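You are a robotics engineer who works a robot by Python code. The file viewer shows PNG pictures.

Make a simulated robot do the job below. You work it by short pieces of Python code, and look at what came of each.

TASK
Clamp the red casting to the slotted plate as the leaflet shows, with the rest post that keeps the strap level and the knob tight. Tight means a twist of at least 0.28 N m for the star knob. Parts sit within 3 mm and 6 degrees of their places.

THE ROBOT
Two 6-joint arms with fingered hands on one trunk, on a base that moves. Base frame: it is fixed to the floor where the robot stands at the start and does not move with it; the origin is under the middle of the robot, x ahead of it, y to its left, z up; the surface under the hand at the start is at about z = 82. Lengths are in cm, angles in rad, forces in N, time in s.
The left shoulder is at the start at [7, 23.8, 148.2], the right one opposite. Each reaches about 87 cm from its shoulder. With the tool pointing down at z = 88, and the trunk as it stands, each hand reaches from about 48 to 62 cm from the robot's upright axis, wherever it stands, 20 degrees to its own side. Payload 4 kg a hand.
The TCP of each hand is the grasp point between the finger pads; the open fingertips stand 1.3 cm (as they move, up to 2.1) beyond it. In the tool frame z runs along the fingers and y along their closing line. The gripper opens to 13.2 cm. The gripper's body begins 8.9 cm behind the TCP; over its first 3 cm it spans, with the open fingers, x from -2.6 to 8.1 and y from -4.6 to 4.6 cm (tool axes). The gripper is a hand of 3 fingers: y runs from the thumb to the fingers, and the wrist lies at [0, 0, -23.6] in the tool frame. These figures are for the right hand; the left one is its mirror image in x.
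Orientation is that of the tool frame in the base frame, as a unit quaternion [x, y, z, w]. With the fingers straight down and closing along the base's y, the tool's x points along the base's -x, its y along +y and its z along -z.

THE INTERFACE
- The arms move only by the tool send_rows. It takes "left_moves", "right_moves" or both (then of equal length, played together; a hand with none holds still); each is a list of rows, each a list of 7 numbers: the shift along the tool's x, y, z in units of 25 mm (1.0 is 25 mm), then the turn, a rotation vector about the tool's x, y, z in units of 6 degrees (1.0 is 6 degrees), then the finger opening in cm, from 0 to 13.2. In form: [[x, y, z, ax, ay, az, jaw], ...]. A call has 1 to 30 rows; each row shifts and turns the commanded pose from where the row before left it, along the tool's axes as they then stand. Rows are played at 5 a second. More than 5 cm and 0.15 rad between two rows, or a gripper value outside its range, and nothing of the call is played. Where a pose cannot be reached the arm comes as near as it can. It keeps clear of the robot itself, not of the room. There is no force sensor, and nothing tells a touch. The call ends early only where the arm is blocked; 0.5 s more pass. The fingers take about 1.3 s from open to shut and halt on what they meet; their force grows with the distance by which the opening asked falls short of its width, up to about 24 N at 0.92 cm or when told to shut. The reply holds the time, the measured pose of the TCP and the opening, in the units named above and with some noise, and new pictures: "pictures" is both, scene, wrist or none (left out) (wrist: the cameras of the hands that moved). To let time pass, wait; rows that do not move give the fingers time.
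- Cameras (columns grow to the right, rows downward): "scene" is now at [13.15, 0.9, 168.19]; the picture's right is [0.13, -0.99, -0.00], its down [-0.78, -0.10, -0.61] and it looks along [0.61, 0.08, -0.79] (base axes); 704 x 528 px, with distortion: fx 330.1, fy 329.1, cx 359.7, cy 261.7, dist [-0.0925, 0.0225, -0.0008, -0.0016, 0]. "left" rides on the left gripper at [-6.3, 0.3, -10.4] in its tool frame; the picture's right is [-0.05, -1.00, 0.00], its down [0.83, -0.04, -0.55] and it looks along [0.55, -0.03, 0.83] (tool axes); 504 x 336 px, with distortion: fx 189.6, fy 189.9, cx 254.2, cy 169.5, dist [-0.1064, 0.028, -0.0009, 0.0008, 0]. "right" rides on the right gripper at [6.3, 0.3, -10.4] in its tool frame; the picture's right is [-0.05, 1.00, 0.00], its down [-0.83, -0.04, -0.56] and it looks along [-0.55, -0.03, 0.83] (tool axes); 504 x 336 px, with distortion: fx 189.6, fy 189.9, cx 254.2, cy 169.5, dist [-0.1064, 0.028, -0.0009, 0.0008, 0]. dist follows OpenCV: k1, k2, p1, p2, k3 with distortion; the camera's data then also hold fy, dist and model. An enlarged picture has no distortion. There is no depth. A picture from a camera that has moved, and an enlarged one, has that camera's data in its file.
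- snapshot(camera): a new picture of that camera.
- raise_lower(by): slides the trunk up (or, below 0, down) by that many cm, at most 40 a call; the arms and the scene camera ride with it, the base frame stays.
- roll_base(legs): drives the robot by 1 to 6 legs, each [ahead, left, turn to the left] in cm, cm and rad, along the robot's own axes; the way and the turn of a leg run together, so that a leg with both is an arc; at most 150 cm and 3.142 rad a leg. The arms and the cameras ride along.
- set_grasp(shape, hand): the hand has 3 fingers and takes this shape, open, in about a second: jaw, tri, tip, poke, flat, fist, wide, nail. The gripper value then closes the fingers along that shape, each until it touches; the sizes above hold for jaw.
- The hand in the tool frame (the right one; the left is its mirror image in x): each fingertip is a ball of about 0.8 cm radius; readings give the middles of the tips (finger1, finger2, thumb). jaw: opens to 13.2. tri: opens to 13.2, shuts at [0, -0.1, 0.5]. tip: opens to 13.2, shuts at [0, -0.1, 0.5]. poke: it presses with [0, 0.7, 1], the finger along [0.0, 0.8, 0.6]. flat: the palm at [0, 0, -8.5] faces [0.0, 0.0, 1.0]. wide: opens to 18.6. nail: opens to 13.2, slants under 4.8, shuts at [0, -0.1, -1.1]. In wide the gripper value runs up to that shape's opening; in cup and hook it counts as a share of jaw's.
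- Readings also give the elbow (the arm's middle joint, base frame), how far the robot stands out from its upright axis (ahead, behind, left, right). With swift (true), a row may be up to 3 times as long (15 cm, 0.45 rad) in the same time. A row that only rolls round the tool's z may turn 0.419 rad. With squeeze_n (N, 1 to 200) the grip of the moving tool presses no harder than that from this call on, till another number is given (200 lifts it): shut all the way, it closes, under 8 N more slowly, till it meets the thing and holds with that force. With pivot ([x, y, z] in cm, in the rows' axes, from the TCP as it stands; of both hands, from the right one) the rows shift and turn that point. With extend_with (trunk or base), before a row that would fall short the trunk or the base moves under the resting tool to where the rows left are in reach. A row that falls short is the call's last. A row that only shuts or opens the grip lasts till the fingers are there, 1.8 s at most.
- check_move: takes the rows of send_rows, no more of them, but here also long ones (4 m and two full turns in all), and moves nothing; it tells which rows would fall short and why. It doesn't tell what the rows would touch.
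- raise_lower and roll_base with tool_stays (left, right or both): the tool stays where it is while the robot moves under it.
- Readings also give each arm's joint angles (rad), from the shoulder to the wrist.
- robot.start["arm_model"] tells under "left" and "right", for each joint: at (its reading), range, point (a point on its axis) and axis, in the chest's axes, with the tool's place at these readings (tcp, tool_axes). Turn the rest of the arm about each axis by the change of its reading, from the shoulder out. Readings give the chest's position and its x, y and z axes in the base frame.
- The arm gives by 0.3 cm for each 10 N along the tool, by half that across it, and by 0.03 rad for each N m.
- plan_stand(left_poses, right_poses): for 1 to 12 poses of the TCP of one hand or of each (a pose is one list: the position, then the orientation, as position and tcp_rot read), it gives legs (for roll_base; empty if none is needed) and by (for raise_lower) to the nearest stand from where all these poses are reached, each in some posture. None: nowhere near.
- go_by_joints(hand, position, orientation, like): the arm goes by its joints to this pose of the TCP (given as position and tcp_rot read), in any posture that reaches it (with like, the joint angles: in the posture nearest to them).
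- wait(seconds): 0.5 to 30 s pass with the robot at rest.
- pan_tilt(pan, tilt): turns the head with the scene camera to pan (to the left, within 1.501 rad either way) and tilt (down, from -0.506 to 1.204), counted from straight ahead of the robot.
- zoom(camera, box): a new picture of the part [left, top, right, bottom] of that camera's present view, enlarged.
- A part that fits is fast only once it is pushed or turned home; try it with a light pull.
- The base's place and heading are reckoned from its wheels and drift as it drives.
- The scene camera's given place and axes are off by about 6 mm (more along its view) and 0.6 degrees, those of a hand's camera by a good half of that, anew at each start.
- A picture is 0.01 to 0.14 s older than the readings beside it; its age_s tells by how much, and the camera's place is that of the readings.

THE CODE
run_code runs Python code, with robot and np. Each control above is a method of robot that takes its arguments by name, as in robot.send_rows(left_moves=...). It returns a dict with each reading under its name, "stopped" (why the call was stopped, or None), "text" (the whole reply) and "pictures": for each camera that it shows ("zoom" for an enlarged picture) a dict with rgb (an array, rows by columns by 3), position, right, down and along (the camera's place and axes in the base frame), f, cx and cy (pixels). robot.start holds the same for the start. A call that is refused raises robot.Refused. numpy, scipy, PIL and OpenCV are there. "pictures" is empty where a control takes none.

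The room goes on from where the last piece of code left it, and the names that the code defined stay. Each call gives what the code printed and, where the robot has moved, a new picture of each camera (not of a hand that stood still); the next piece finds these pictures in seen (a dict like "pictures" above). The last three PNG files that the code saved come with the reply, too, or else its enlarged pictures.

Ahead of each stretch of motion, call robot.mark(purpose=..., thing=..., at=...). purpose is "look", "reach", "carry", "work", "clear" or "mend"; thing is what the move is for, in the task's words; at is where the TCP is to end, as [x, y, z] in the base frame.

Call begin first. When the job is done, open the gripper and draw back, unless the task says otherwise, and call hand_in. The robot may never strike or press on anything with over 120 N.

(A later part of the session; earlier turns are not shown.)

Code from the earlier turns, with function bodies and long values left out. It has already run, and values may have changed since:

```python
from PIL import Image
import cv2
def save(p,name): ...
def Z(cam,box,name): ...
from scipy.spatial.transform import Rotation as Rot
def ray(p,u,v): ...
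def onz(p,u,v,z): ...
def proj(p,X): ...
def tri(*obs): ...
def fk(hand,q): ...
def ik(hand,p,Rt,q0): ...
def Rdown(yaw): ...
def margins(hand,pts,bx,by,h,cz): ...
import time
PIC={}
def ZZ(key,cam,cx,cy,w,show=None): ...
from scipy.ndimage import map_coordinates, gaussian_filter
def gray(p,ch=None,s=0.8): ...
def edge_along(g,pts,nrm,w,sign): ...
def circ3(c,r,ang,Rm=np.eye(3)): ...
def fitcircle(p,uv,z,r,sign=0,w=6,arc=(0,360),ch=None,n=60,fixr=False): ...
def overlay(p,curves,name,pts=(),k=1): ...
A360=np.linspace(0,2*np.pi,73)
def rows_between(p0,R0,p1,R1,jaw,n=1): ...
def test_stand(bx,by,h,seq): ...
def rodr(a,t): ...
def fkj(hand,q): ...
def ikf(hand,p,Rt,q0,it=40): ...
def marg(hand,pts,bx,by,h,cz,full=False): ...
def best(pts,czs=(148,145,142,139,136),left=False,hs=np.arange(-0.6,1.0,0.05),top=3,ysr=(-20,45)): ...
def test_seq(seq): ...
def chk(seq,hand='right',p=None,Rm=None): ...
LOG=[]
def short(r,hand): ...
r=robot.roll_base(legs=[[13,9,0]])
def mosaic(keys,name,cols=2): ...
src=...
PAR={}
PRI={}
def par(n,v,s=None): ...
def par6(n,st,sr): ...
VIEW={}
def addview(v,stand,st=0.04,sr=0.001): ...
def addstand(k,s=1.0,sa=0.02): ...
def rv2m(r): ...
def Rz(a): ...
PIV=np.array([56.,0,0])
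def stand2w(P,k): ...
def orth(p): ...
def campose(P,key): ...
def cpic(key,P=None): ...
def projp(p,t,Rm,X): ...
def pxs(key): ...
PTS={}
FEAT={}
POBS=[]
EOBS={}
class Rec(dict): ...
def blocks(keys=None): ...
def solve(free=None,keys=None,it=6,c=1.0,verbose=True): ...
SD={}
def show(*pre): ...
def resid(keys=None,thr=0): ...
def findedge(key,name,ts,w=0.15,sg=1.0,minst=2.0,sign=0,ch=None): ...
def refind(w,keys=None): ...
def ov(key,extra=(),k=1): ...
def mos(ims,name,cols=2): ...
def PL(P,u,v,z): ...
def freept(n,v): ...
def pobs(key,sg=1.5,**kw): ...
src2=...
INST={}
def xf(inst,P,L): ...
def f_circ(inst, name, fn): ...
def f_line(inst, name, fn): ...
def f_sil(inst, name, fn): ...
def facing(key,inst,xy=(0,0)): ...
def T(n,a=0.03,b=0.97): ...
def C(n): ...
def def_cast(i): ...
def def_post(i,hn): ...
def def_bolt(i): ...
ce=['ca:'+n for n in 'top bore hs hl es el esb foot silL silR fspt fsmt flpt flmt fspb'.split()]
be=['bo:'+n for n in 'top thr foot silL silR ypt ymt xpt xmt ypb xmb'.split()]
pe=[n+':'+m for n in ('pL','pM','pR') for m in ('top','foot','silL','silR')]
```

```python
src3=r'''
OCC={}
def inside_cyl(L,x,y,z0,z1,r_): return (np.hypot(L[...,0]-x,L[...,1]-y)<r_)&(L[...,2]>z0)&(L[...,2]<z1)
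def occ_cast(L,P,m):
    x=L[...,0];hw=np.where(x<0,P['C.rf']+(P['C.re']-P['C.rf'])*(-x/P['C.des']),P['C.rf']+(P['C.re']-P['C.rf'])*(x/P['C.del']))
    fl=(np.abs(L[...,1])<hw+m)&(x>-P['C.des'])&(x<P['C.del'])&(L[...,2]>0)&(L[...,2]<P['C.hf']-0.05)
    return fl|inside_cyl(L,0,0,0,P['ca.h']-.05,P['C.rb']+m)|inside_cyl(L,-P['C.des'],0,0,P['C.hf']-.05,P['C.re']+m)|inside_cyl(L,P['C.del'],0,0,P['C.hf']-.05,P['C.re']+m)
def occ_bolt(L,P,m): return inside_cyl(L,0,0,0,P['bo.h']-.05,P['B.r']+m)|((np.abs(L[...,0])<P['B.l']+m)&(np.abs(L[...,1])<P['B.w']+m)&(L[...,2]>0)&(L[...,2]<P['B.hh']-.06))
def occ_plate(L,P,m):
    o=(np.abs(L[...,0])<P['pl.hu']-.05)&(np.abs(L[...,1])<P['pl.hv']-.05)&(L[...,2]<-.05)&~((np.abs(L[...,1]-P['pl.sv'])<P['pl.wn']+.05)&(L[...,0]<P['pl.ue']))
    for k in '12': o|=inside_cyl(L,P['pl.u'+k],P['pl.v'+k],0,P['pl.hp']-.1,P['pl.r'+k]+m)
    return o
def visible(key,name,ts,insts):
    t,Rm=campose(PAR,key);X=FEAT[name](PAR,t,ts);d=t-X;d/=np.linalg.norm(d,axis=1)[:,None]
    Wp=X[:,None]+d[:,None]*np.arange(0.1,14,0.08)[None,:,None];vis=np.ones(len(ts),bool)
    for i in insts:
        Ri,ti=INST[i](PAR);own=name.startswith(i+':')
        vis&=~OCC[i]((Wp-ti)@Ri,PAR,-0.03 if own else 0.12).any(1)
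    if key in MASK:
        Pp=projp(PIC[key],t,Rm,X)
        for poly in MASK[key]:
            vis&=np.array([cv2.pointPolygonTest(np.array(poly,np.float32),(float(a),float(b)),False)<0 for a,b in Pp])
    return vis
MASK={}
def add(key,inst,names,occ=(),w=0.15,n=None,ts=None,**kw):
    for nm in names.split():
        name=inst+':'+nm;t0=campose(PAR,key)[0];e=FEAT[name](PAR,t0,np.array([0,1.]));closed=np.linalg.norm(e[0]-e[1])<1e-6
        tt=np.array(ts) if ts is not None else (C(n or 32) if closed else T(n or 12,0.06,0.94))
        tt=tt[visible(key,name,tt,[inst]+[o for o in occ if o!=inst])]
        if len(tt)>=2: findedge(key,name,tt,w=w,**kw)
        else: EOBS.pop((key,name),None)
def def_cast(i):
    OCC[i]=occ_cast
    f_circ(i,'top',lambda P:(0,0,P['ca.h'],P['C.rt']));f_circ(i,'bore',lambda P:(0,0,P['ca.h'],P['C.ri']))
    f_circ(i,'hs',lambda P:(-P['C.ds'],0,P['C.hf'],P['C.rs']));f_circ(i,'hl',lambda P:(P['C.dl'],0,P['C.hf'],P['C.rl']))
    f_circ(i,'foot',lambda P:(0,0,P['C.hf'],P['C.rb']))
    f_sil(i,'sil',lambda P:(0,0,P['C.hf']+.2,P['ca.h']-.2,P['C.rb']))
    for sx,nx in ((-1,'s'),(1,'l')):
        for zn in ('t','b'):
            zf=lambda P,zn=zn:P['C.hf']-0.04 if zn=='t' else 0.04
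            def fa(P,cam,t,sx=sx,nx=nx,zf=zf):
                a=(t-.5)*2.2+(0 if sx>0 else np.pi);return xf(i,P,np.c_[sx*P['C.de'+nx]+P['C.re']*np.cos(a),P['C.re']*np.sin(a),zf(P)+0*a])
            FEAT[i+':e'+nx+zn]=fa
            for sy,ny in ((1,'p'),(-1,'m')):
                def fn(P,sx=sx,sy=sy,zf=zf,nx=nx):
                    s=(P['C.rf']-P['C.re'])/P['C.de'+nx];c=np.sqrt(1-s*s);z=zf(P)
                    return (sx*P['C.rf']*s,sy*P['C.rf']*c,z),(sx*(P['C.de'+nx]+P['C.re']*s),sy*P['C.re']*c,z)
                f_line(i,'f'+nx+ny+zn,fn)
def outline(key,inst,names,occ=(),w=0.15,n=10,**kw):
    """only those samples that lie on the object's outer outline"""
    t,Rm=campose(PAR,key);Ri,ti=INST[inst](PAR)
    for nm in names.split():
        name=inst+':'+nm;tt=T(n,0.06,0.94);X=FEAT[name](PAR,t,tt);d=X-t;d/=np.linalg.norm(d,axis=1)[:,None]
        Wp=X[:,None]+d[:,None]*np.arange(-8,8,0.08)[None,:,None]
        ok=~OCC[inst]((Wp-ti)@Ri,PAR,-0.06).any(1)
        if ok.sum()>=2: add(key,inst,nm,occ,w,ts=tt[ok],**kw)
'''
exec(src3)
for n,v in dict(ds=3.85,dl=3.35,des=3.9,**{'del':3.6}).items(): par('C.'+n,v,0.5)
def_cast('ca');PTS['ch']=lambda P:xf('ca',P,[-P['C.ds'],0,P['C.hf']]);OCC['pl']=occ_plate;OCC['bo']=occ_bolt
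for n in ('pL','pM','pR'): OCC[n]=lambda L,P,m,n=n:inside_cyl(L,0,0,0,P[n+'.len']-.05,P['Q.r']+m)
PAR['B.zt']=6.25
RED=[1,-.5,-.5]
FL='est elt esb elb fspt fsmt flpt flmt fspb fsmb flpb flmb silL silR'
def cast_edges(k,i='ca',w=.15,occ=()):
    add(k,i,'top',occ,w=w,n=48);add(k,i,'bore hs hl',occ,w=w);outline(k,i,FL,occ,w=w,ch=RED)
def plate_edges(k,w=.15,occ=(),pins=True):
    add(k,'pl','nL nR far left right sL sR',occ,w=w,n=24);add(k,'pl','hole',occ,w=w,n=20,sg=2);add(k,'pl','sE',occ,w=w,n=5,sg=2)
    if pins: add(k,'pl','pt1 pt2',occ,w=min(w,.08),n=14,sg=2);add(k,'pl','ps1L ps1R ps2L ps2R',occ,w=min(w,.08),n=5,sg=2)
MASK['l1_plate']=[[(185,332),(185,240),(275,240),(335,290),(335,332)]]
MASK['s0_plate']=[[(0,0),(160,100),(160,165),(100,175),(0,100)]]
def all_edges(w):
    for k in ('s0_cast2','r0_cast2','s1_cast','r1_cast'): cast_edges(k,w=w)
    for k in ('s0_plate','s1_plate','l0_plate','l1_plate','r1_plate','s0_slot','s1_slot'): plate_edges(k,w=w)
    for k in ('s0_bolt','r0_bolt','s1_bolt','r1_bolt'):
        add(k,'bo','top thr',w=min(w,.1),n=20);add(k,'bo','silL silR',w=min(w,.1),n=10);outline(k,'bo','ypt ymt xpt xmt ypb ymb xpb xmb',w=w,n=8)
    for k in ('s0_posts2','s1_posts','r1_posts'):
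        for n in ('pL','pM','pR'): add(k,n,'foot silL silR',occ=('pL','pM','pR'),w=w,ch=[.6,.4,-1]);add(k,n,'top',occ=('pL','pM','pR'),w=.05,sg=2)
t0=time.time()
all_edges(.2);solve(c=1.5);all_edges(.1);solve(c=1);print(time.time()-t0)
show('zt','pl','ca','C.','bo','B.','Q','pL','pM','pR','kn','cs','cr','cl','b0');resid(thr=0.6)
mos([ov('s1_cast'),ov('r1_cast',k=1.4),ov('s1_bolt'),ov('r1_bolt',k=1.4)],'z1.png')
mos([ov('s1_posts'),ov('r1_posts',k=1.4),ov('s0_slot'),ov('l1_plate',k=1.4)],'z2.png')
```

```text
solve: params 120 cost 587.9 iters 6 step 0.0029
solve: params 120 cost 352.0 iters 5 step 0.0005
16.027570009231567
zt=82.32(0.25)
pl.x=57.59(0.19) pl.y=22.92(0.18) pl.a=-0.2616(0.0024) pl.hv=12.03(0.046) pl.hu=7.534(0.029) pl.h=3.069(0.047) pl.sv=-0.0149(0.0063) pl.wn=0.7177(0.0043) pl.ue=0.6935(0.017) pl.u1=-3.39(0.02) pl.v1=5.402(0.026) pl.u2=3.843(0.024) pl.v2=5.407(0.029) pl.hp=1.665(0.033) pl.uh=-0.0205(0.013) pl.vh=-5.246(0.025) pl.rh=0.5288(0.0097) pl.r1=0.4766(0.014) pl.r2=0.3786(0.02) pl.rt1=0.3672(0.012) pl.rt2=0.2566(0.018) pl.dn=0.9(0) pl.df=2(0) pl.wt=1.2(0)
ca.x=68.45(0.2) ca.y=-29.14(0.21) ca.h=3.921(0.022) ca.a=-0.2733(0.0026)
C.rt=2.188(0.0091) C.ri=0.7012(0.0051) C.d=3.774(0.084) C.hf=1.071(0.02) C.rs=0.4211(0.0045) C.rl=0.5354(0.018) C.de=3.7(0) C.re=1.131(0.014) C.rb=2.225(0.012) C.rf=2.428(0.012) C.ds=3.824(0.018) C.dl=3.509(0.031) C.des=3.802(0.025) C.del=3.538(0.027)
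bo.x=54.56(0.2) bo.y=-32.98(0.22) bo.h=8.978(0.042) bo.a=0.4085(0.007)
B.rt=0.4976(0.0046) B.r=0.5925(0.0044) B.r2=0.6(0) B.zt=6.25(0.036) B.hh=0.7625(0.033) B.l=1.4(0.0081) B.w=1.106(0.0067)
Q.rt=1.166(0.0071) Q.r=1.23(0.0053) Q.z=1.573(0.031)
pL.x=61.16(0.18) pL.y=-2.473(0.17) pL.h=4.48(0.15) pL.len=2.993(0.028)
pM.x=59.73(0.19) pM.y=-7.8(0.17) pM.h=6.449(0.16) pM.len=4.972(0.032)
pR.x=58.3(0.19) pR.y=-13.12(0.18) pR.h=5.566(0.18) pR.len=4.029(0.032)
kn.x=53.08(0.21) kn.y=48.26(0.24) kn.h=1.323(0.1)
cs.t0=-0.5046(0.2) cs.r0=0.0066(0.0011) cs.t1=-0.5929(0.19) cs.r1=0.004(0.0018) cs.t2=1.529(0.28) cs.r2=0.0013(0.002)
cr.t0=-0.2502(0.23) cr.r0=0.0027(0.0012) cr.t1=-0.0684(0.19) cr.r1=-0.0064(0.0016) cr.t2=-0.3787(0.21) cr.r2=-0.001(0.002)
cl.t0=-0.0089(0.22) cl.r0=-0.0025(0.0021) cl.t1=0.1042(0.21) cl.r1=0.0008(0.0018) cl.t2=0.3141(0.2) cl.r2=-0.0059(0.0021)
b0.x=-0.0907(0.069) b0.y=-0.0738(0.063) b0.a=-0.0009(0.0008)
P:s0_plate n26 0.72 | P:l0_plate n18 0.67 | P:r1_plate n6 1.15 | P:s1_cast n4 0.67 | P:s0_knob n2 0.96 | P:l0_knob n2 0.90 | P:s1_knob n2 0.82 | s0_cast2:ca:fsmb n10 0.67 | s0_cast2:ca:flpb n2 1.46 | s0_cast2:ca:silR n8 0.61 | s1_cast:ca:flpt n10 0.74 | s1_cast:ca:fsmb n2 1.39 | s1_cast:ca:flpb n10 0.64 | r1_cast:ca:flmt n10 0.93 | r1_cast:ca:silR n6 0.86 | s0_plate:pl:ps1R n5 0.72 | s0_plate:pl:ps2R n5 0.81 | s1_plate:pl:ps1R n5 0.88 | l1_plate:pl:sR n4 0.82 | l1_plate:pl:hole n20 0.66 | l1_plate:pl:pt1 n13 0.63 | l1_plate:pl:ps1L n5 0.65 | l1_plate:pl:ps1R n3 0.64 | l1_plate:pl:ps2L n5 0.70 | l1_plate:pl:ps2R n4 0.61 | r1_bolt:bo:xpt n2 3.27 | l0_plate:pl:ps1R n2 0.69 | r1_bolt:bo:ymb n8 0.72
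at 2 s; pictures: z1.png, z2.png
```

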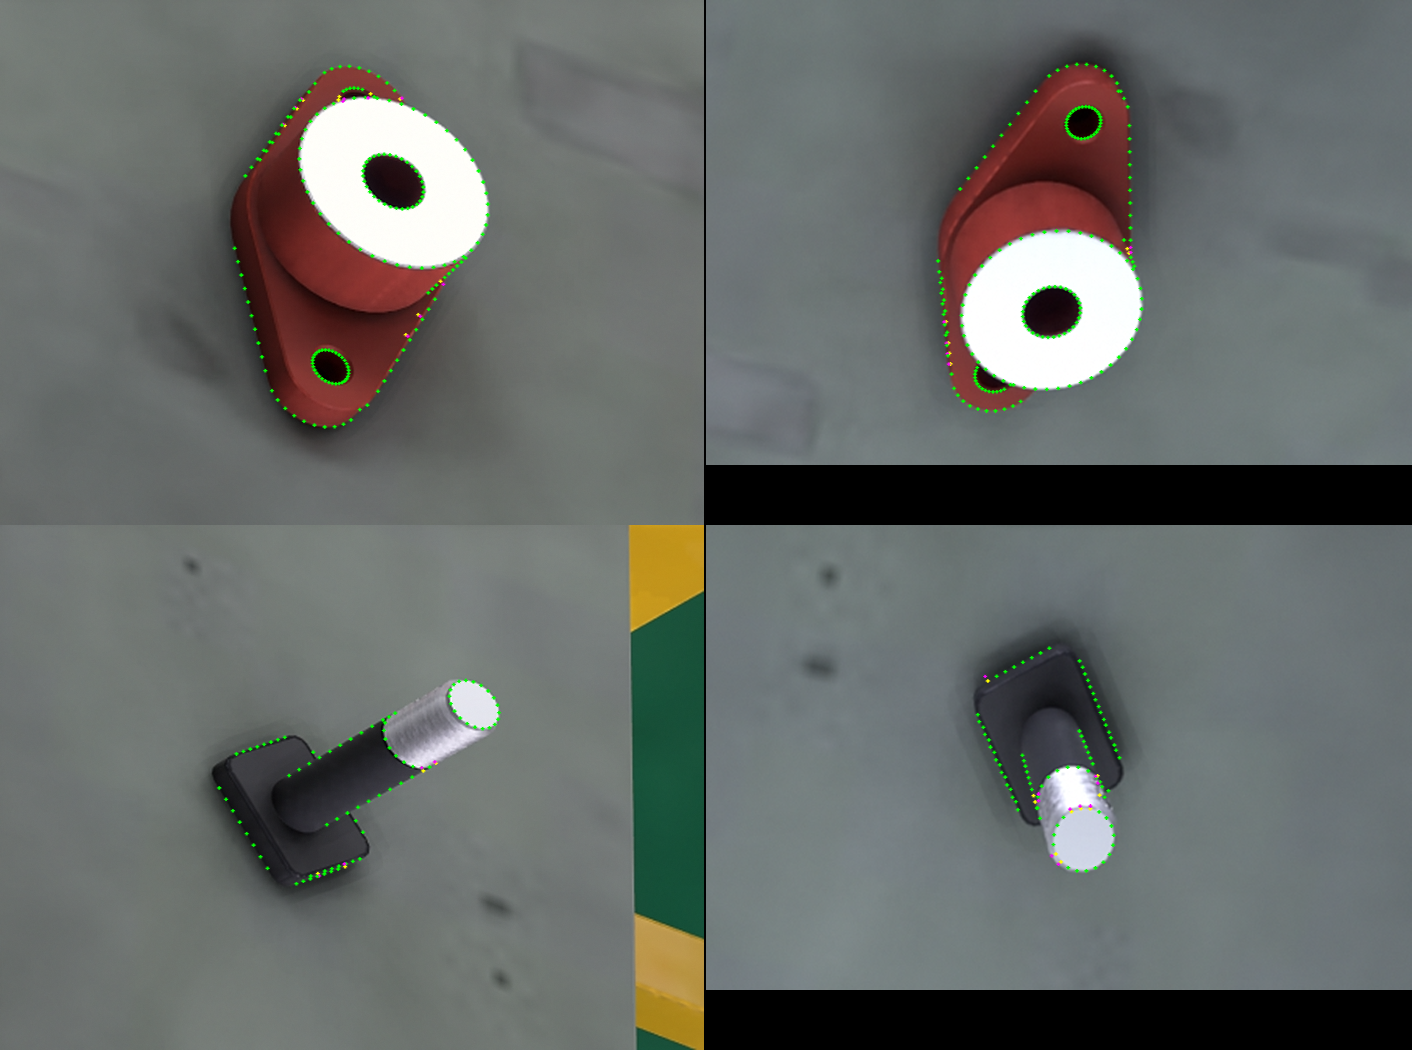

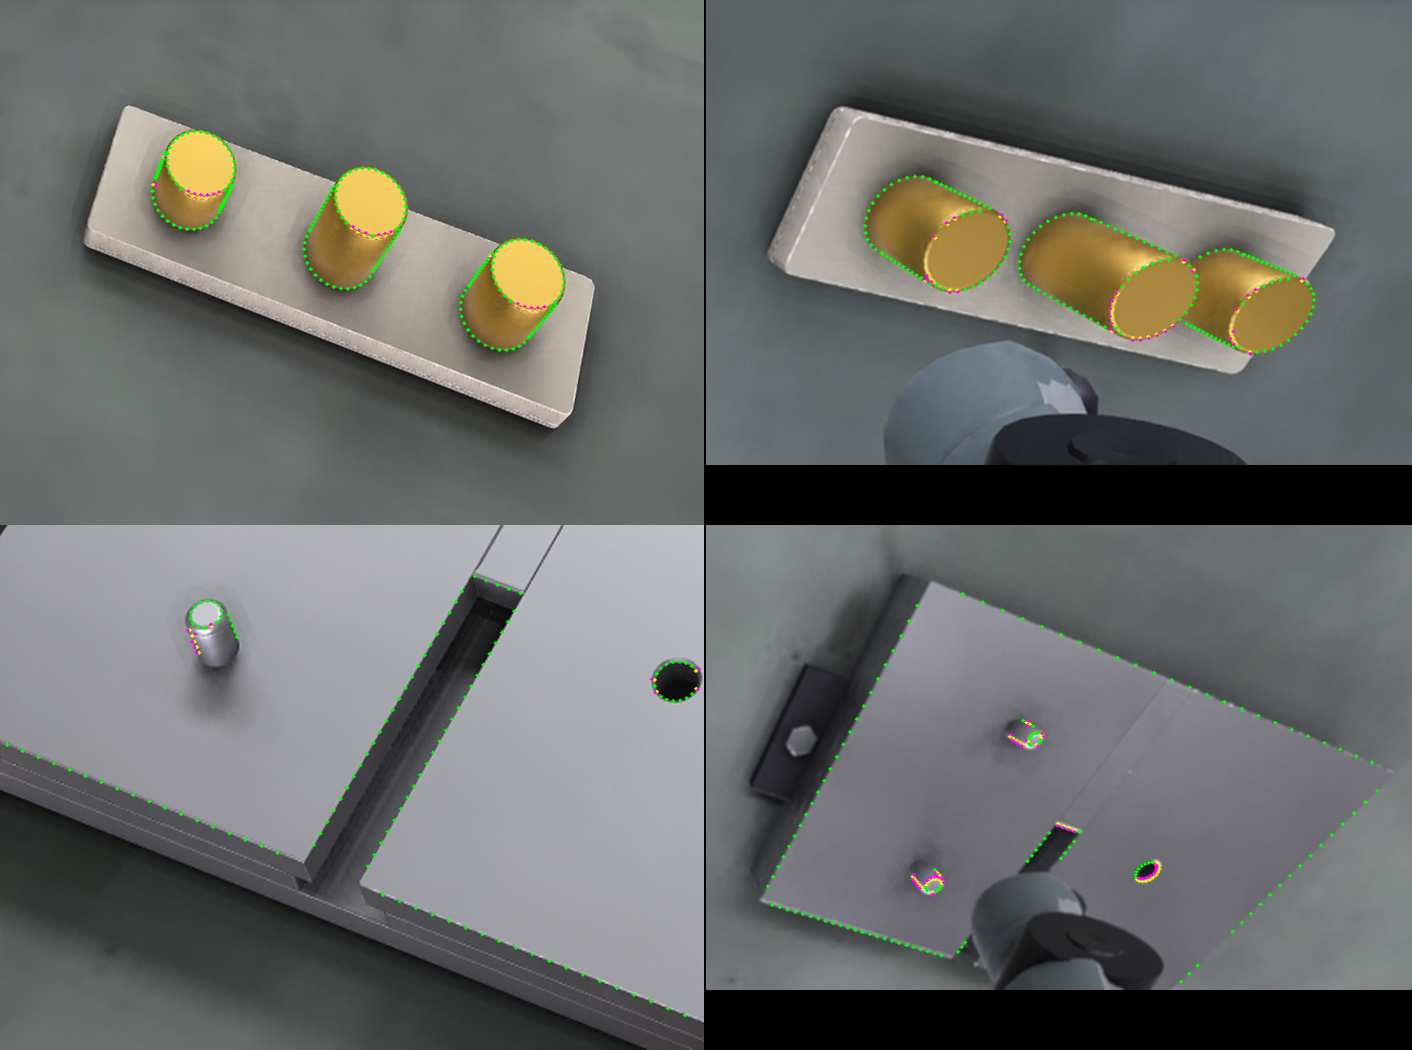

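```python
src4=r'''
MOUNTOBS={'left':[],'right':[]};MOUNT={};CMD={};JAW={'left':13.2,'right':13.2};LAST={}
def addmount(hand,r,p):
    Rt=Rot.from_quat(r[hand+'_tcp_rot']).as_matrix()
    MOUNTOBS[hand].append((Rt.T@(np.array(p['position'])-np.array(r[hand+'_position'])),Rt.T@orth(p)))
    ts=np.array([o[0] for o in MOUNTOBS[hand]]);nom=np.array([6.3 if hand=='right' else -6.3,0.3,-10.4])
    MOUNT[hand]=(np.clip((ts.sum(0)+8*nom)/(len(ts)+8),nom-.05,nom+.05),Rot.from_matrix([o[1] for o in MOUNTOBS[hand]]).mean().as_matrix())
def toolpose(hand,p):
    tm,Rm=MOUNT[hand];Rt=orth(p)@Rm.T;return np.array(p['position'])-Rt@tm,Rt
def meas(hand): return toolpose(hand,robot.snapshot(camera=hand)['pictures'][hand])
def yawof(Rt): return np.degrees(np.arctan2(-Rt[1,0],-Rt[0,0]))
def sync(hand): CMD[hand]=meas(hand)
def plan(hand,wps,smooth=True):
    """wps: (pos,R or yaw deg,jaw,step cm[,turn step rad[,total z-turn deg]])"""
    p,Rm=CMD[hand];j=JAW[hand];Ps=[p];Rs=[Rm];Js=[j]
    for w in wps:
        P1=np.array(w[0],float);R1=Rdown(w[1]) if np.isscalar(w[1]) else w[1];j1=w[2];st=w[3];at=w[4] if len(w)>4 else 0.13
        rv=Rot.from_matrix(R1@Rm.T).as_rotvec()
        n=int(max(1,np.ceil(np.linalg.norm(P1-p)/st-1e-6),np.ceil(np.linalg.norm(rv)/at-1e-6)))
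        for k in range(1,n+1):
            Ps.append(p+(P1-p)*k/n);Rs.append(Rot.from_rotvec(rv*k/n).as_matrix()@Rm);Js.append(j+(j1-j)*k/n)
        p,Rm,j=P1,R1,j1
    Ps=np.array(Ps)
    if smooth and len(Ps)>2: Ps[1:-1]=(Ps[:-2]+2*Ps[1:-1]+Ps[2:])/4
    rows=[]
    for i in range(1,len(Ps)):
        rows.append([float(x) for x in list(Rs[i-1].T@(Ps[i]-Ps[i-1])/2.5)+list(Rot.from_matrix(Rs[i-1].T@Rs[i]).as_rotvec()/np.radians(6))+[Js[i]]])
    return rows,(p,Rm),j
def report(hand,r):
    LOG.append(r);LAST['r']=r;p=robot.snapshot(camera=hand)['pictures'][hand];addmount(hand,r,p);mp,mR=toolpose(hand,p);LAST[hand]=(mp,mR)
    cp,cR=CMD[hand]
    print('t',r['clock'],'stopped',r['stopped'],'| meas',mp,'yaw %.2f'%yawof(mR),'tilt',np.degrees(mR[:2,2]),'| meas-cmd',mp-cp,np.degrees(Rot.from_matrix(mR@cR.T).as_rotvec()),
      '\n   read',r[hand+'_position'],'grip',r[hand+'_grip_width'],'tips',r[hand+'_fingertips'],'q',r[hand+'_joint angles'],'chest',r['chest position'])
def check(hand,wps,**kw):
    rows,_,_=plan(hand,wps,**kw);print(len(rows),'rows:',robot.check_move(**{hand+'_moves':rows})['text'].split('\n')[0][:400])
def go(hand,wps,smooth=True,**kw):
    rows,cp,j=plan(hand,wps,smooth);assert len(rows)<=30,len(rows)
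    t=robot.check_move(**{hand+'_moves':rows})['text']
    assert t.startswith('every row'),t
    r=robot.send_rows(**{hand+'_moves':rows},**kw);CMD[hand]=cp;JAW[hand]=j;report(hand,r);return r
def grip(hand,j,n=1,**kw):
    r=robot.send_rows(**{hand+'_moves':[[0,0,0,0,0,0,j]]*n},**kw);JAW[hand]=j;report(hand,r);return r
CUR={'stand':1,'n':1}
def newview(cams):
    CUR['n']+=1
    for c in cams:
        addview(f'{c}{CUR["n"]}',CUR['stand']);cam={'s':'scene','r':'right','l':'left'}[c]
        PIC[f'{c}{CUR["n"]}_full']=robot.snapshot(camera=cam)['pictures'][cam]
    return CUR['n']
def zat(v,name,X,size,minw=None):
    """enlarged picture of view v around world points X with a margin of size cm"""
    cam={'s':'scene','r':'right','l':'left'}[v[0]];q=cpic(v+'_full');X=np.atleast_2d(X)
    D=np.array([[a,b,0] for a in (-1,1) for b in (-1,1)])*size;U=proj(q,(X[:,None]+D[None]).reshape(-1,3));lo,hi=U.min(0),U.max(0)
    W,H=(704,528) if cam=='scene' else (504,336)
    w=min(W,max(hi[0]-lo[0],(hi[1]-lo[1])*W/H,minw or 60));c=(lo+hi)/2
    ZZ(v+'_'+name,cam,c[0],c[1],w);return v+'_'+name
def w2b(X,k=None):
    Rs,ts=stand2w(PAR,CUR['stand'] if k is None else k);return (np.array(X)-ts)@Rs
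def yaw2b(a): return np.degrees(a-PAR[f'b{CUR["stand"]}.a'])
'''
exec(src4)
for h,c in (('left','l'),('right','r')):
    addmount(h,robot.start,PIC[c+'0_full']);addmount(h,r,PIC[c+'1_full']);print(MOUNTOBS[h][0][0],MOUNTOBS[h][1][0],'\n',MOUNT[h][1].T);sync(h);print(CMD[h])
c=np.array([PAR['ca.x'],PAR['ca.y'],0])
check('right',[(c+[0,0,94],-15.7,7.5,3.5),(c+[0,0,85.6],-15.7,7.5,2)])
```

```text
[ -6.379   0.39  -10.373] [ -6.179   0.19  -10.492] 
 [[-0.052 -0.999  0.001]
 [ 0.831 -0.043 -0.555]
 [ 0.554 -0.028  0.832]]
(array([ 63.986,  44.711, 104.121]), array([[-1.   , -0.001, -0.003],
       [-0.001,  1.   , -0.001],
       [ 0.003, -0.001, -1.   ]]))
[  6.571   0.33  -10.277] [  6.541   0.2   -10.307] 
 [[-0.052  0.999 -0.002]
 [-0.83  -0.044 -0.556]
 [-0.555 -0.027  0.831]]
(array([ 52.816, -35.967, 116.083]), array([[-1.   ,  0.   , -0.001],
       [ 0.   ,  1.   , -0.   ],
       [ 0.001, -0.   , -1.   ]]))
13 rows: every row is in reach
at 2 s; pictures: scene
```

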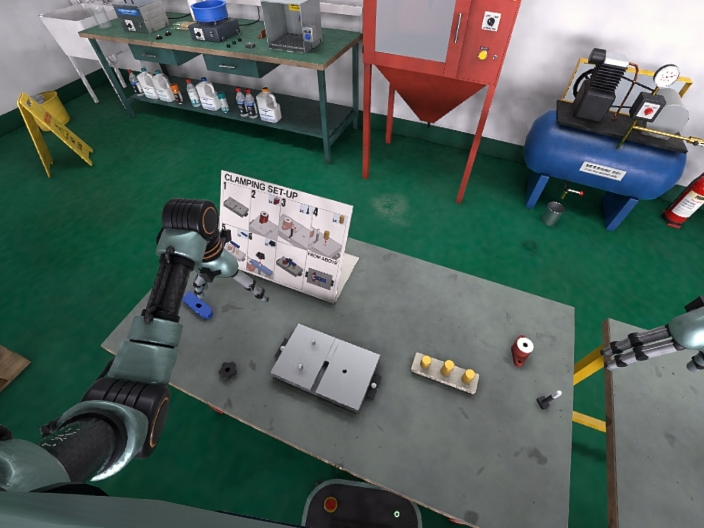

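```python
robot.mark(purpose='reach',thing='red casting',at=[68.4,-29.1,85.8])
r=go('right',[(c+[0,0,92.5],-15.7,7.0,3.2)])
n=newview('rs')
k=zat(f'r{n}','cast',xf('ca',PAR,[0,0,2]),5.5);k2=zat(f's{n}','cast',xf('ca',PAR,[0,0,2]),6)
mos([ov(k,['ca:top','ca:bore','ca:hs','ca:hl','ca:est'],1.4),ov(k2,['ca:top','ca:bore','ca:hs','ca:hl'])],'z1.png')
```

```text
t 5.3 stopped None | meas [ 68.455 -29.163  92.629] yaw -15.70 tilt [0.039 0.241] | meas-cmd [ 0.001 -0.028  0.129] [ 0.241 -0.039  0.003] 
   read [68.54, -29.03, 92.64] grip 6.95 tips [[1.17, 4.38, 0.5], [-1.2, 4.29, 0.43], [0.07, -4.39, 0.44]] q [0.494, 0.278, 0.0, 0.958, 0.25, -1.47, -1.456] chest [13.57, 8.88, 148.17]
at 5 s; pictures: scene, right, z1.png
```

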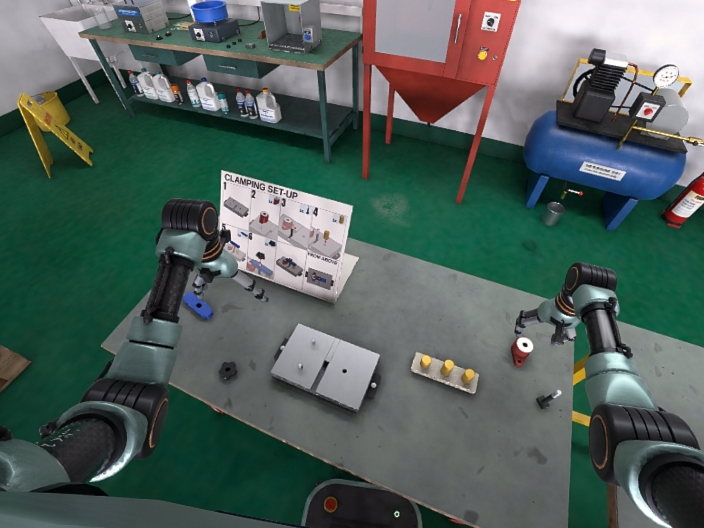

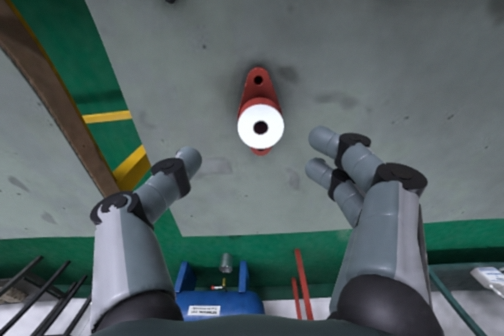

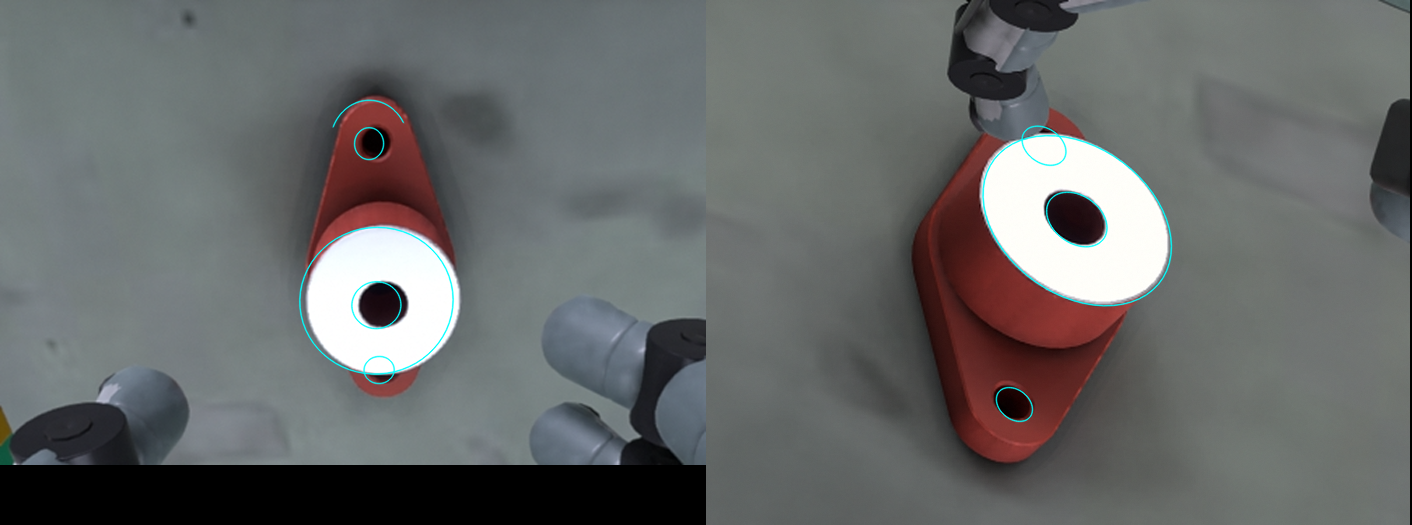

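```python
print(PIC['s1_full']['position'],PIC['s2_full']['position'],PIC['s1_full']['along'],PIC['s2_full']['along'])
pobs('r2_cast',ca=(383/1.4,304/1.4),ch=(372/1.4,143/1.4),sg=3)
solve(c=3)
MASK['s2_cast']=[[(240,0),(380,0),(350,140),(260,145)]]
cast_edges('r2_cast',w=.1);cast_edges('s2_cast',w=.1)
k=zat('s2','plate',xf('pl',PAR,[0,0,0]),12.5);plate_edges(k,w=.2)
solve();show('zt','ca','C.','cs','cr','vr2','vs2')
def tool_w(P,v):
    hand='right' if v[0]=='r' else 'left';tp,Rt=toolpose(hand,PIC[v+'_full']);Rs,ts=stand2w(P,VIEW[v]['stand']);return Rs@Rt,Rs@tp+ts
def ballov(key,tips,k=1,rad=0.8):
    v=key.split('_')[0];Rt,tp=tool_w(PAR,v);t,Rm=campose(PAR,key);cur=[]
    for c_ in tips:
        X=Rt@np.array(c_)+tp;d=X-t;d/=np.linalg.norm(d);e1=np.cross(d,[0,0,1.]);e1/=np.linalg.norm(e1);e2=np.cross(d,e1)
        cur.append(circ3(X,rad,A360,np.c_[e1,e2,d]))
    im=ov(key,k=k)
    for Cc in cur: cv2.polylines(im,[np.round(((projp(PIC[key],t,Rm,Cc)+.5)*k-.5)*16).astype(np.int32)],False,(0,255,255),1,cv2.LINE_AA,4)
    return im
ZZ('r2_tipsA','right',325,157,84);ZZ('r2_tipsB','right',186,162,84)
tips=r['right_fingertips']
mos([ballov('r2_tipsA',tips,1.4),ballov('r2_tipsB',tips,1.4),ov('r2_cast',k=1.4),ov('s2_cast')],'z1.png')
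```

```text
[ 26.47   9.94 168.18] [ 26.43   9.93 168.18] [ 0.608  0.079 -0.79 ] [ 0.608  0.079 -0.79 ]
solve: params 126 cost 481.9 iters 3 step 0.0005
solve: params 132 cost 424.6 iters 5 step 0.0006
zt=82.24(0.21)
ca.x=68.71(0.14) ca.y=-29.12(0.13) ca.h=3.924(0.016) ca.a=-0.2717(0.0021)
C.rt=2.193(0.005) C.ri=0.7005(0.0037) C.d=3.774(0.084) C.hf=1.071(0.017) C.rs=0.4187(0.0034) C.rl=0.5335(0.016) C.de=3.7(0) C.re=1.13(0.01) C.rb=2.225(0.0079) C.rf=2.431(0.0077) C.ds=3.828(0.011) C.dl=3.511(0.026) C.des=3.807(0.018) C.del=3.545(0.02)
cs.t0=-0.43(0.19) cs.r0=0.0063(0.001) cs.t1=-0.7009(0.19) cs.r1=0.0025(0.0015) cs.t2=1.56(0.22) cs.r2=-0.0005(0.0016)
cr.t0=-0.3252(0.14) cr.r0=0.0026(0.0011) cr.t1=0.1097(0.16) cr.r1=-0.005(0.0013) cr.t2=-0.2145(0.19) cr.r2=-0.0029(0.0017)
vr2.t0=-0.0286(0.037) vr2.r0=-0.0001(0.0009) vr2.t1=0.0005(0.035) vr2.r1=-0.0002(0.001) vr2.t2=0.0056(0.038) vr2.r2=-0.0004(0.0009)
vs2.t0=0.0062(0.035) vs2.r0=-0.0003(0.0007) vs2.t1=0.0019(0.037) vs2.r1=0(0.0006) vs2.t2=-0.0248(0.028) vs2.r2=-0.0003(0.0006)
at 5 s; pictures: z1.png
```

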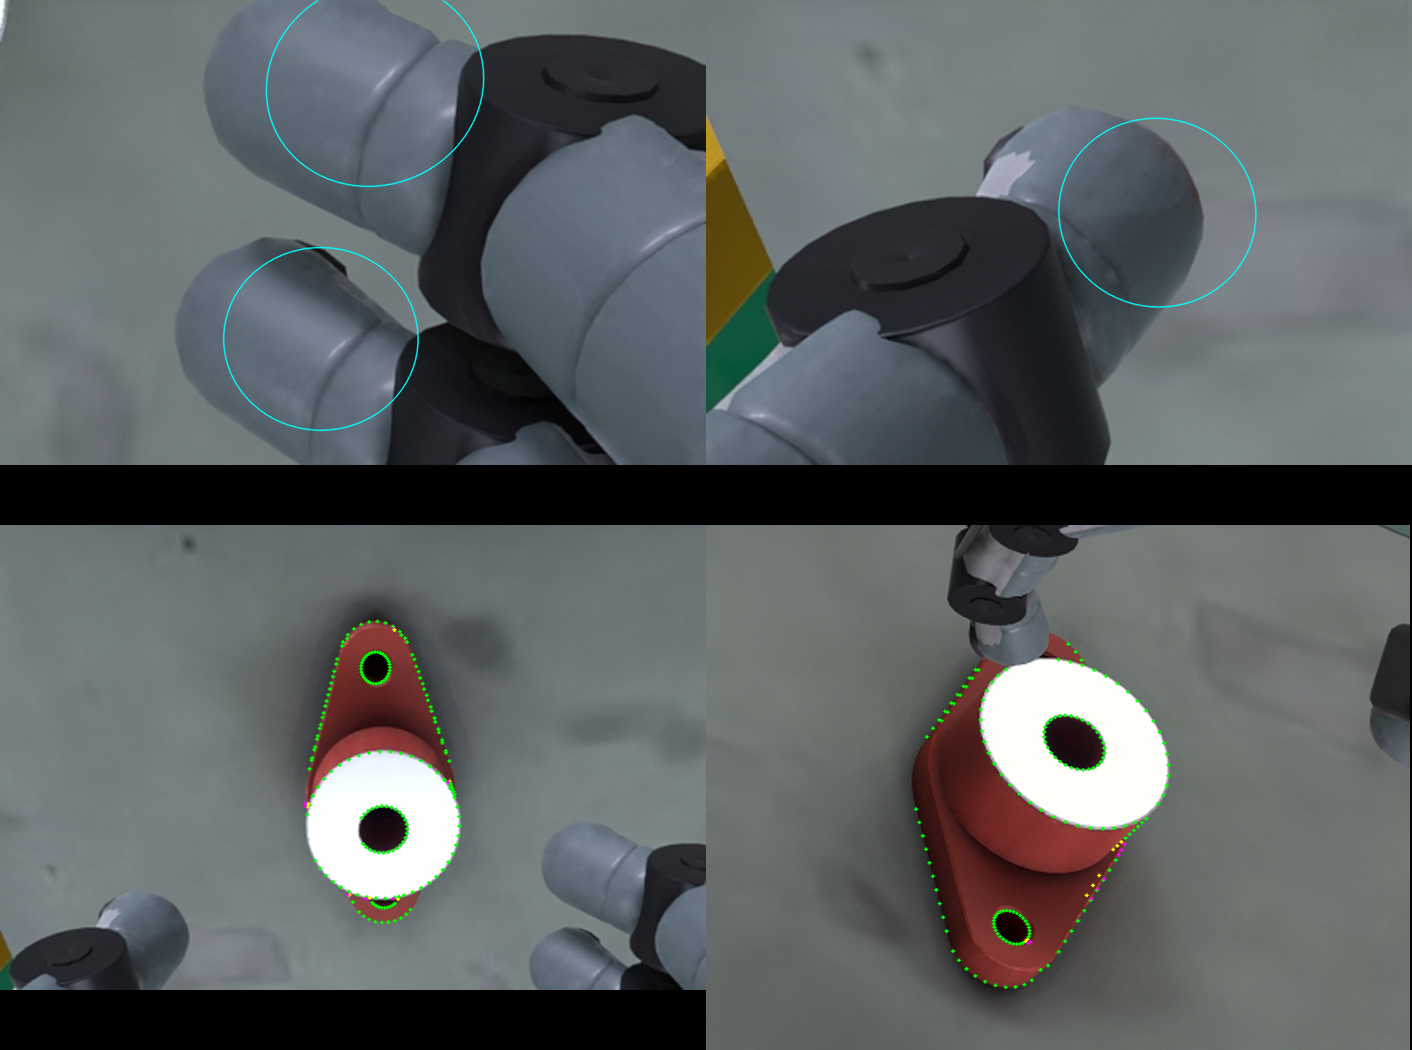

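```python
src5=r'''
def true_tool(P,v):
    hand='right' if v[0]=='r' else 'left';tm,Rm=MOUNT[hand];c='c'+v[0]
    t,Rc=campose(P,v+'_full');Rmt=Rm@rv2m([P[f'{c}.r{i}'] for i in range(3)]);tmt=tm+Rm@np.array([P[f'{c}.t{i}'] for i in range(3)])
    Rt=Rc@Rmt.T;return Rt,t-Rt@tmt
def def_tip(v,j,c_):
    nm=f'tip{v}{j}'
    for i in range(3): par(f'{nm}.{i}',c_[i],0.04)
    def f(P,cam,t):
        Rt,tp=true_tool(P,v);X=Rt@np.array([P[f'{nm}.{i}'] for i in range(3)])+tp;d=X-cam;D=np.linalg.norm(d);d=d/D
        e1=Rt[:,1]-d*(d@Rt[:,1]);e1/=np.linalg.norm(e1);e2=np.cross(d,e1);a=2*np.pi*t;rr=P['F.r']/np.sqrt(1-(P['F.r']/D)**2)
        return X+rr*(np.cos(a)[:,None]*e1+np.sin(a)[:,None]*e2)
    FEAT[nm]=f;return nm
'''
exec(src5);par('F.r',0.8,0.03)
for v in VIEW:
    if v[0] in 'rl':
        for i in range(3): PRI[f'v{v}.t{i}']=(0,0.08);PRI[f'v{v}.r{i}']=(0,0.003)
PAR['cr.t0']+=0.42
nms=[def_tip('r2',j,tips[j]) for j in range(3)]
for nm,key,a0,a1 in ((nms[0],'r2_tipsA',.42,.62),(nms[1],'r2_tipsA',.42,.68),(nms[2],'r2_tipsB',-.27,.08)):
    findedge(key,nm,np.linspace(a0,a1,14),w=.2,sg=5)
PAR['cr.t0']-=0.42
solve(c=5);solve();show('zt','ca','cs','cr','vr','F.','tip');resid(lambda k:'tips' in k)
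mos([ov('r2_tipsA',nms,1.4),ov('r2_tipsB',nms,1.4)],'z1.png')
Rt,tp=true_tool(PAR,'r2');print('casting top in tool',(xf('ca',PAR,[0,0,PAR['ca.h']])-tp)@Rt,'tool',tp,yawof(Rt),np.degrees(Rt[:2,2]))
```

```text
solve: params 142 cost 641.0 iters 3 step 0.0005
solve: params 142 cost 421.1 iters 6 step 0.0005
zt=82.34(0.14)
ca.x=68.71(0.087) ca.y=-28.76(0.066) ca.h=3.916(0.017) ca.a=-0.2721(0.0023)
cs.t0=-0.6733(0.16) cs.r0=0.0064(0.0011) cs.t1=-0.7498(0.13) cs.r1=0.0028(0.0016) cs.t2=1.763(0.18) cs.r2=-0.0001(0.0018)
cr.t0=0.0839(0.039) cr.r0=0.0026(0.0019) cr.t1=0.1272(0.042) cr.r1=-0.0042(0.002) cr.t2=-0.2168(0.11) cr.r2=-0.0023(0.0021)
vr0.t0=-0.0572(0.064) vr0.r0=-0.0013(0.0018) vr0.t1=0.0077(0.065) vr0.r1=-0.0017(0.0019) vr0.t2=0.005(0.064) vr0.r2=-0.0003(0.0019) vr1.t0=0.0536(0.059) vr1.r0=0.0021(0.0018) vr1.t1=0.0389(0.059) vr1.r1=-0.0011(0.0018) vr1.t2=0.0328(0.059) vr1.r2=-0.0003(0.0018) vr2.t0=-0.0793(0.061) vr2.r0=0.0009(0.0022) vr2.t1=-0.0521(0.059) vr2.r1=-0.0012(0.0023) vr2.t2=-0.064(0.064) vr2.r2=-0.0015(0.0021)
F.r=0.8064(0.024)
tipr20.0=1.164(0.035) tipr20.1=4.35(0.031) tipr20.2=0.5058(0.038) tipr21.0=-1.186(0.035) tipr21.1=4.315(0.03) tipr21.2=0.4322(0.037) tipr22.0=0.0688(0.034) tipr22.1=-4.408(0.038) tipr22.2=0.4315(0.038)
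r2_tipsA:tipr20 n12 0.11 | r2_tipsA:tipr21 n14 0.10 | r2_tipsB:tipr22 n14 0.33
casting top in tool [-0.244  0.535  6.391] tool [ 68.34  -29.225  92.647] -15.664079837886622 [-0.047  0.156]
at 5 s; pictures: z1.png
```

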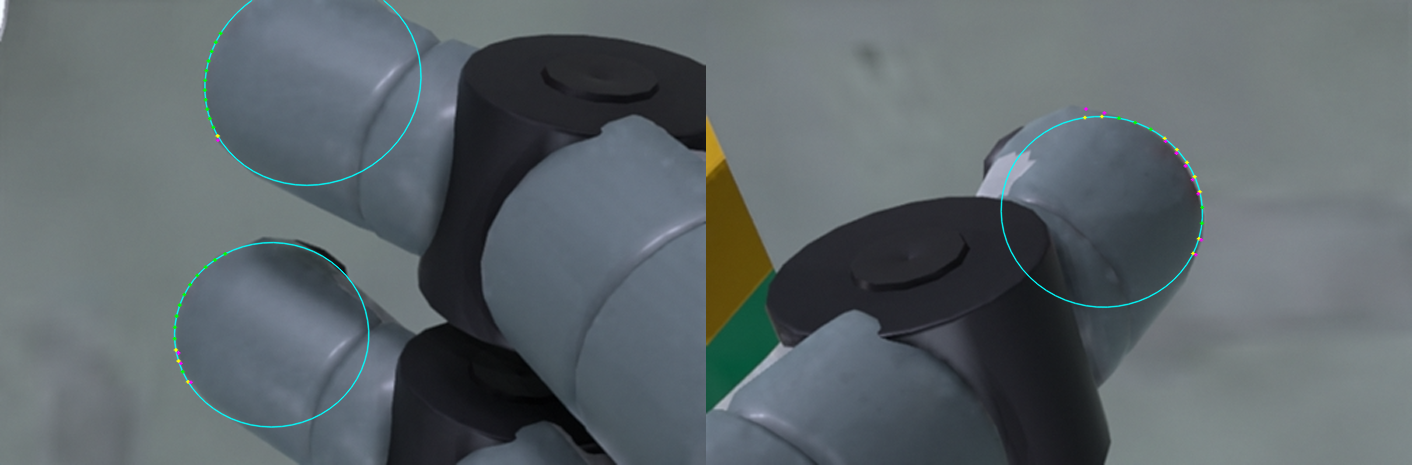

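```python
cp,cR=CMD['right']
d=Rt@np.array([-0.244,0.535-0.1,6.391+0.85])
tg=cp+d;print(tg)
r=go('right',[(tg+[0,0,3.5],cR,7.0,2.0),(tg+[0,0,0.7],cR,6.4,1.5),(tg,cR,5.6,1)])
robot.mark(purpose='reach',thing='red casting',at=[float(x) for x in tg])
r=grip('right',0)
n=newview('rs')
k=zat(f'r{n}','cast',xf('ca',PAR,[0,0,2]),5.5);k2=zat(f's{n}','cast',xf('ca',PAR,[0,0,2]),6)
mos([ov(k,['ca:top','ca:bore','ca:hs','ca:hl','ca:est'],1.4),ov(k2,['ca:top','ca:bore','ca:hs','ca:hl'])],'z1.png')
```

```text
[ 68.8   -28.763  85.26 ]
t 6.8 stopped None | meas [ 68.761 -28.824  85.469] yaw -15.65 tilt [-0.    0.23] | meas-cmd [-0.039 -0.061  0.21 ] [0.23  0.    0.052] 
   read [68.84, -28.75, 85.41] grip 5.52 tips [[1.22, 3.62, 0.47], [-1.23, 3.6, 0.47], [0.01, -3.63, 0.52]] q [0.709, 0.225, 0.0, 0.363, 0.199, -1.087, -1.538] chest [13.57, 8.88, 148.17]
t 8.3 stopped None | meas [ 68.746 -28.829  85.409] yaw -15.67 tilt [-0.032  0.289] | meas-cmd [-0.054 -0.067  0.15 ] [0.289 0.032 0.027] 
   read [68.82, -28.76, 85.36] grip 3.83 tips [[1.21, 2.61, 0.52], [-1.15, 2.73, 0.49], [-0.03, -2.6, 0.36]] q [0.707, 0.227, 0.0, 0.363, 0.199, -1.087, -1.539] chest [13.6, 8.85, 148.16]
at 8 s; pictures: scene, right, z1.png
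```

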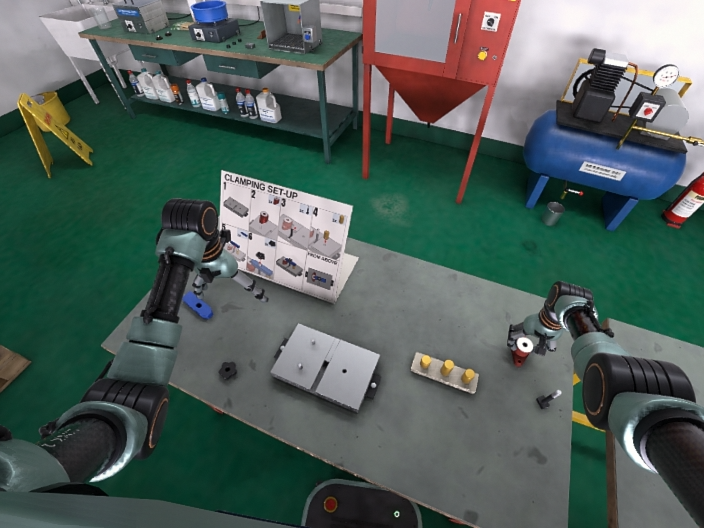

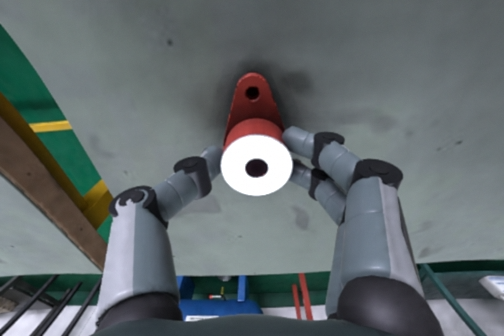

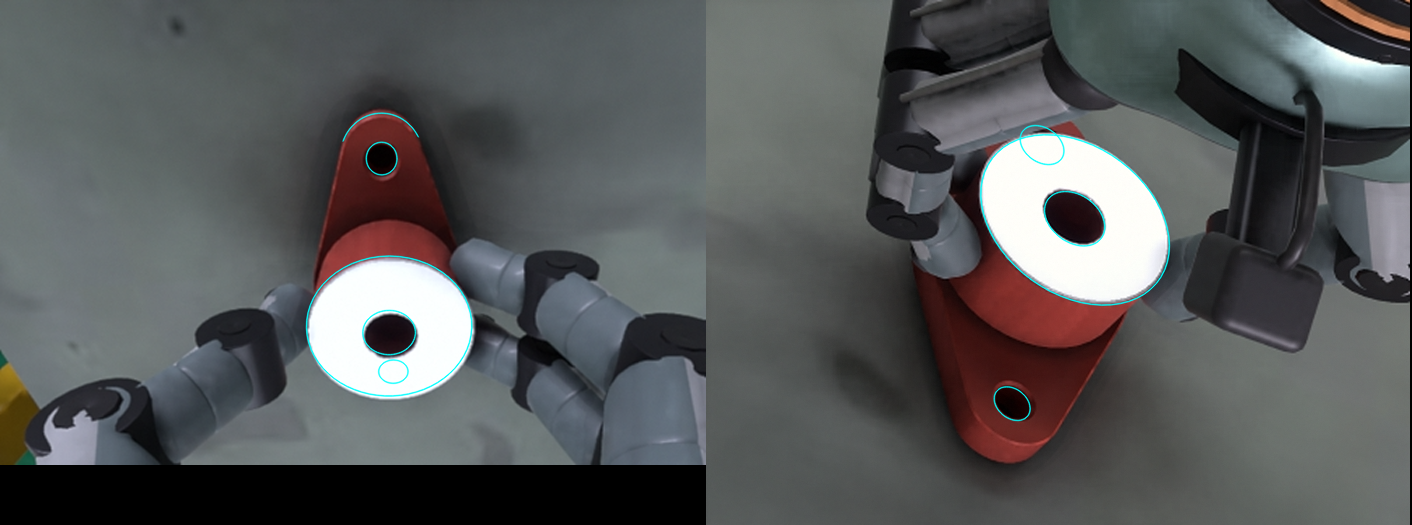

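```python
cast_edges('r3_cast',w=.08)
pp=lambda u,v,z:tuple(PL(PAR,u,v,0)[:2])+(z,)
Pplate=[pp(0,5.4,88.3),pp(0,5.4,96),pp(-9.6,0,89),pp(-9.6,0,92),pp(0,0,89),pp(0,0,96),pp(0,-5.25,88),pp(0,-5.25,96),(58.4,-13,87),(58.4,-13,95)]
Pbolt=[(54.7,-32.7,88.3),(54.7,-32.7,95)]
best(Pplate+Pbolt,czs=(148,146,144),hs=np.arange(0.3,0.8,0.025),top=5,ysr=(5,40))
best(Pplate,czs=(148,),hs=np.arange(0.3,0.8,0.05),top=8,ysr=(5,40))
for Bc in ((-1,19,0.55),(0,21,0.53),(1,23,0.5)):
    m,q=marg('right',Pplate+Pbolt,Bc[0]+.5,Bc[1]+.2,Bc[2],148.17,True);print(Bc,'\n q1',q[:,1],'\n q3',q[:,3],'\n',m)
```

```text
[(0.09, -2.0, 17.0, 0.6, 148.0), (0.08, -1.0, 18.0, 0.58, 148.0), (0.06, 1.0, 20.0, 0.55, 148.0), (0.06, -3.0, 16.0, 0.63, 148.0), (0.05, -1.0, 19.0, 0.53, 148.0)]
[(0.11, -1.0, 21.0, 0.55, 146.0), (0.11, -2.0, 20.0, 0.58, 146.0), (0.1, 1.0, 23.0, 0.53, 146.0), (0.1, -4.0, 18.0, 0.6, 146.0), (0.08, 2.0, 24.0, 0.5, 146.0)]
[(0.07, -3.0, 20.0, 0.53, 144.0), (0.07, -4.0, 19.0, 0.55, 144.0), (0.06, -2.0, 21.0, 0.5, 144.0), (0.05, 0.0, 23.0, 0.48, 144.0), (0.05, -5.0, 18.0, 0.58, 144.0)]
[(0.28, 0.0, 28.0, 0.55, 148.0), (0.28, -2.0, 25.0, 0.6, 148.0), (0.27, 2.0, 31.0, 0.5, 148.0), (0.26, 4.0, 34.0, 0.45, 148.0), (0.26, -4.0, 22.0, 0.65, 148.0), (0.24, 7.0, 37.0, 0.4, 148.0), (0.23, 8.0, 39.0, 0.35, 148.0), (0.23, -5.0, 20.0, 0.7, 148.0)]
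(-1, 19, 0.55) 
 q1 [-0.007 -0.008 -0.089 -0.097  0.068  0.08   0.153  0.188  0.771  1.009  0.961  1.227] 
 q3 [0.793 1.143 1.398 1.504 1.086 1.344 1.217 1.496 1.08  1.386 0.567 0.965] 
 [0.393 0.388 0.312 0.304 0.469 0.325 0.55  0.295 0.579 0.341 0.167 0.123]
(0, 21, 0.53) 
 q1 [-0.005 -0.006 -0.085 -0.093  0.075  0.088  0.164  0.203  0.786  1.035  0.952  1.211] 
 q3 [0.903 1.223 1.457 1.561 1.158 1.407 1.273 1.546 1.08  1.386 0.46  0.915] 
 [0.396 0.361 0.316 0.308 0.476 0.307 0.538 0.287 0.564 0.315 0.06  0.139]
(1, 23, 0.5) 
 q1 [-0.012 -0.014 -0.09  -0.098  0.072  0.085  0.166  0.206  0.789  1.038  0.928  1.182] 
 q3 [0.981 1.284 1.503 1.606 1.212 1.454 1.314 1.584 1.071 1.378 0.214 0.858] 
 [ 0.389  0.341  0.311  0.303  0.473  0.294  0.529  0.28   0.561  0.312 -0.186  0.168]
at 8 s; pictures: none, as the robot has not moved
```

```python
robot.mark(purpose='carry',thing='red casting',at=[59.0,28.1,88.3])
cp,cR=CMD['right']
r=go('right',[(cp+[0,0,1.0],cR,0,1),(cp+[0,0,3.5],cR,0,1.5),(cp+[-1.5,0,12],-75,0,3,0.13)])
n=newview('r')
Rt,tp=true_tool(PAR,f'r{n}')
k=zat(f'r{n}','held',tp+Rt@np.array([0,0,1.5]),4.5)
save(PIC[k],'z1.png')
```

```text
t 10.9 stopped None | meas [ 67.155 -28.878  97.257] yaw -75.16 tilt [ 0.087 -0.188] | meas-cmd [-0.145 -0.115 -0.003] [-0.188 -0.088 -0.162] 
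   read [67.28, -28.75, 97.28] grip 3.83 tips [[1.21, 2.61, 0.52], [-1.15, 2.73, 0.49], [-0.03, -2.6, 0.36]] q [0.421, 0.305, 0.0, 1.216, 0.274, -1.649, -0.365] chest [13.57, 8.86, 148.16]
at 11 s; pictures: scene, right, z1.png
```

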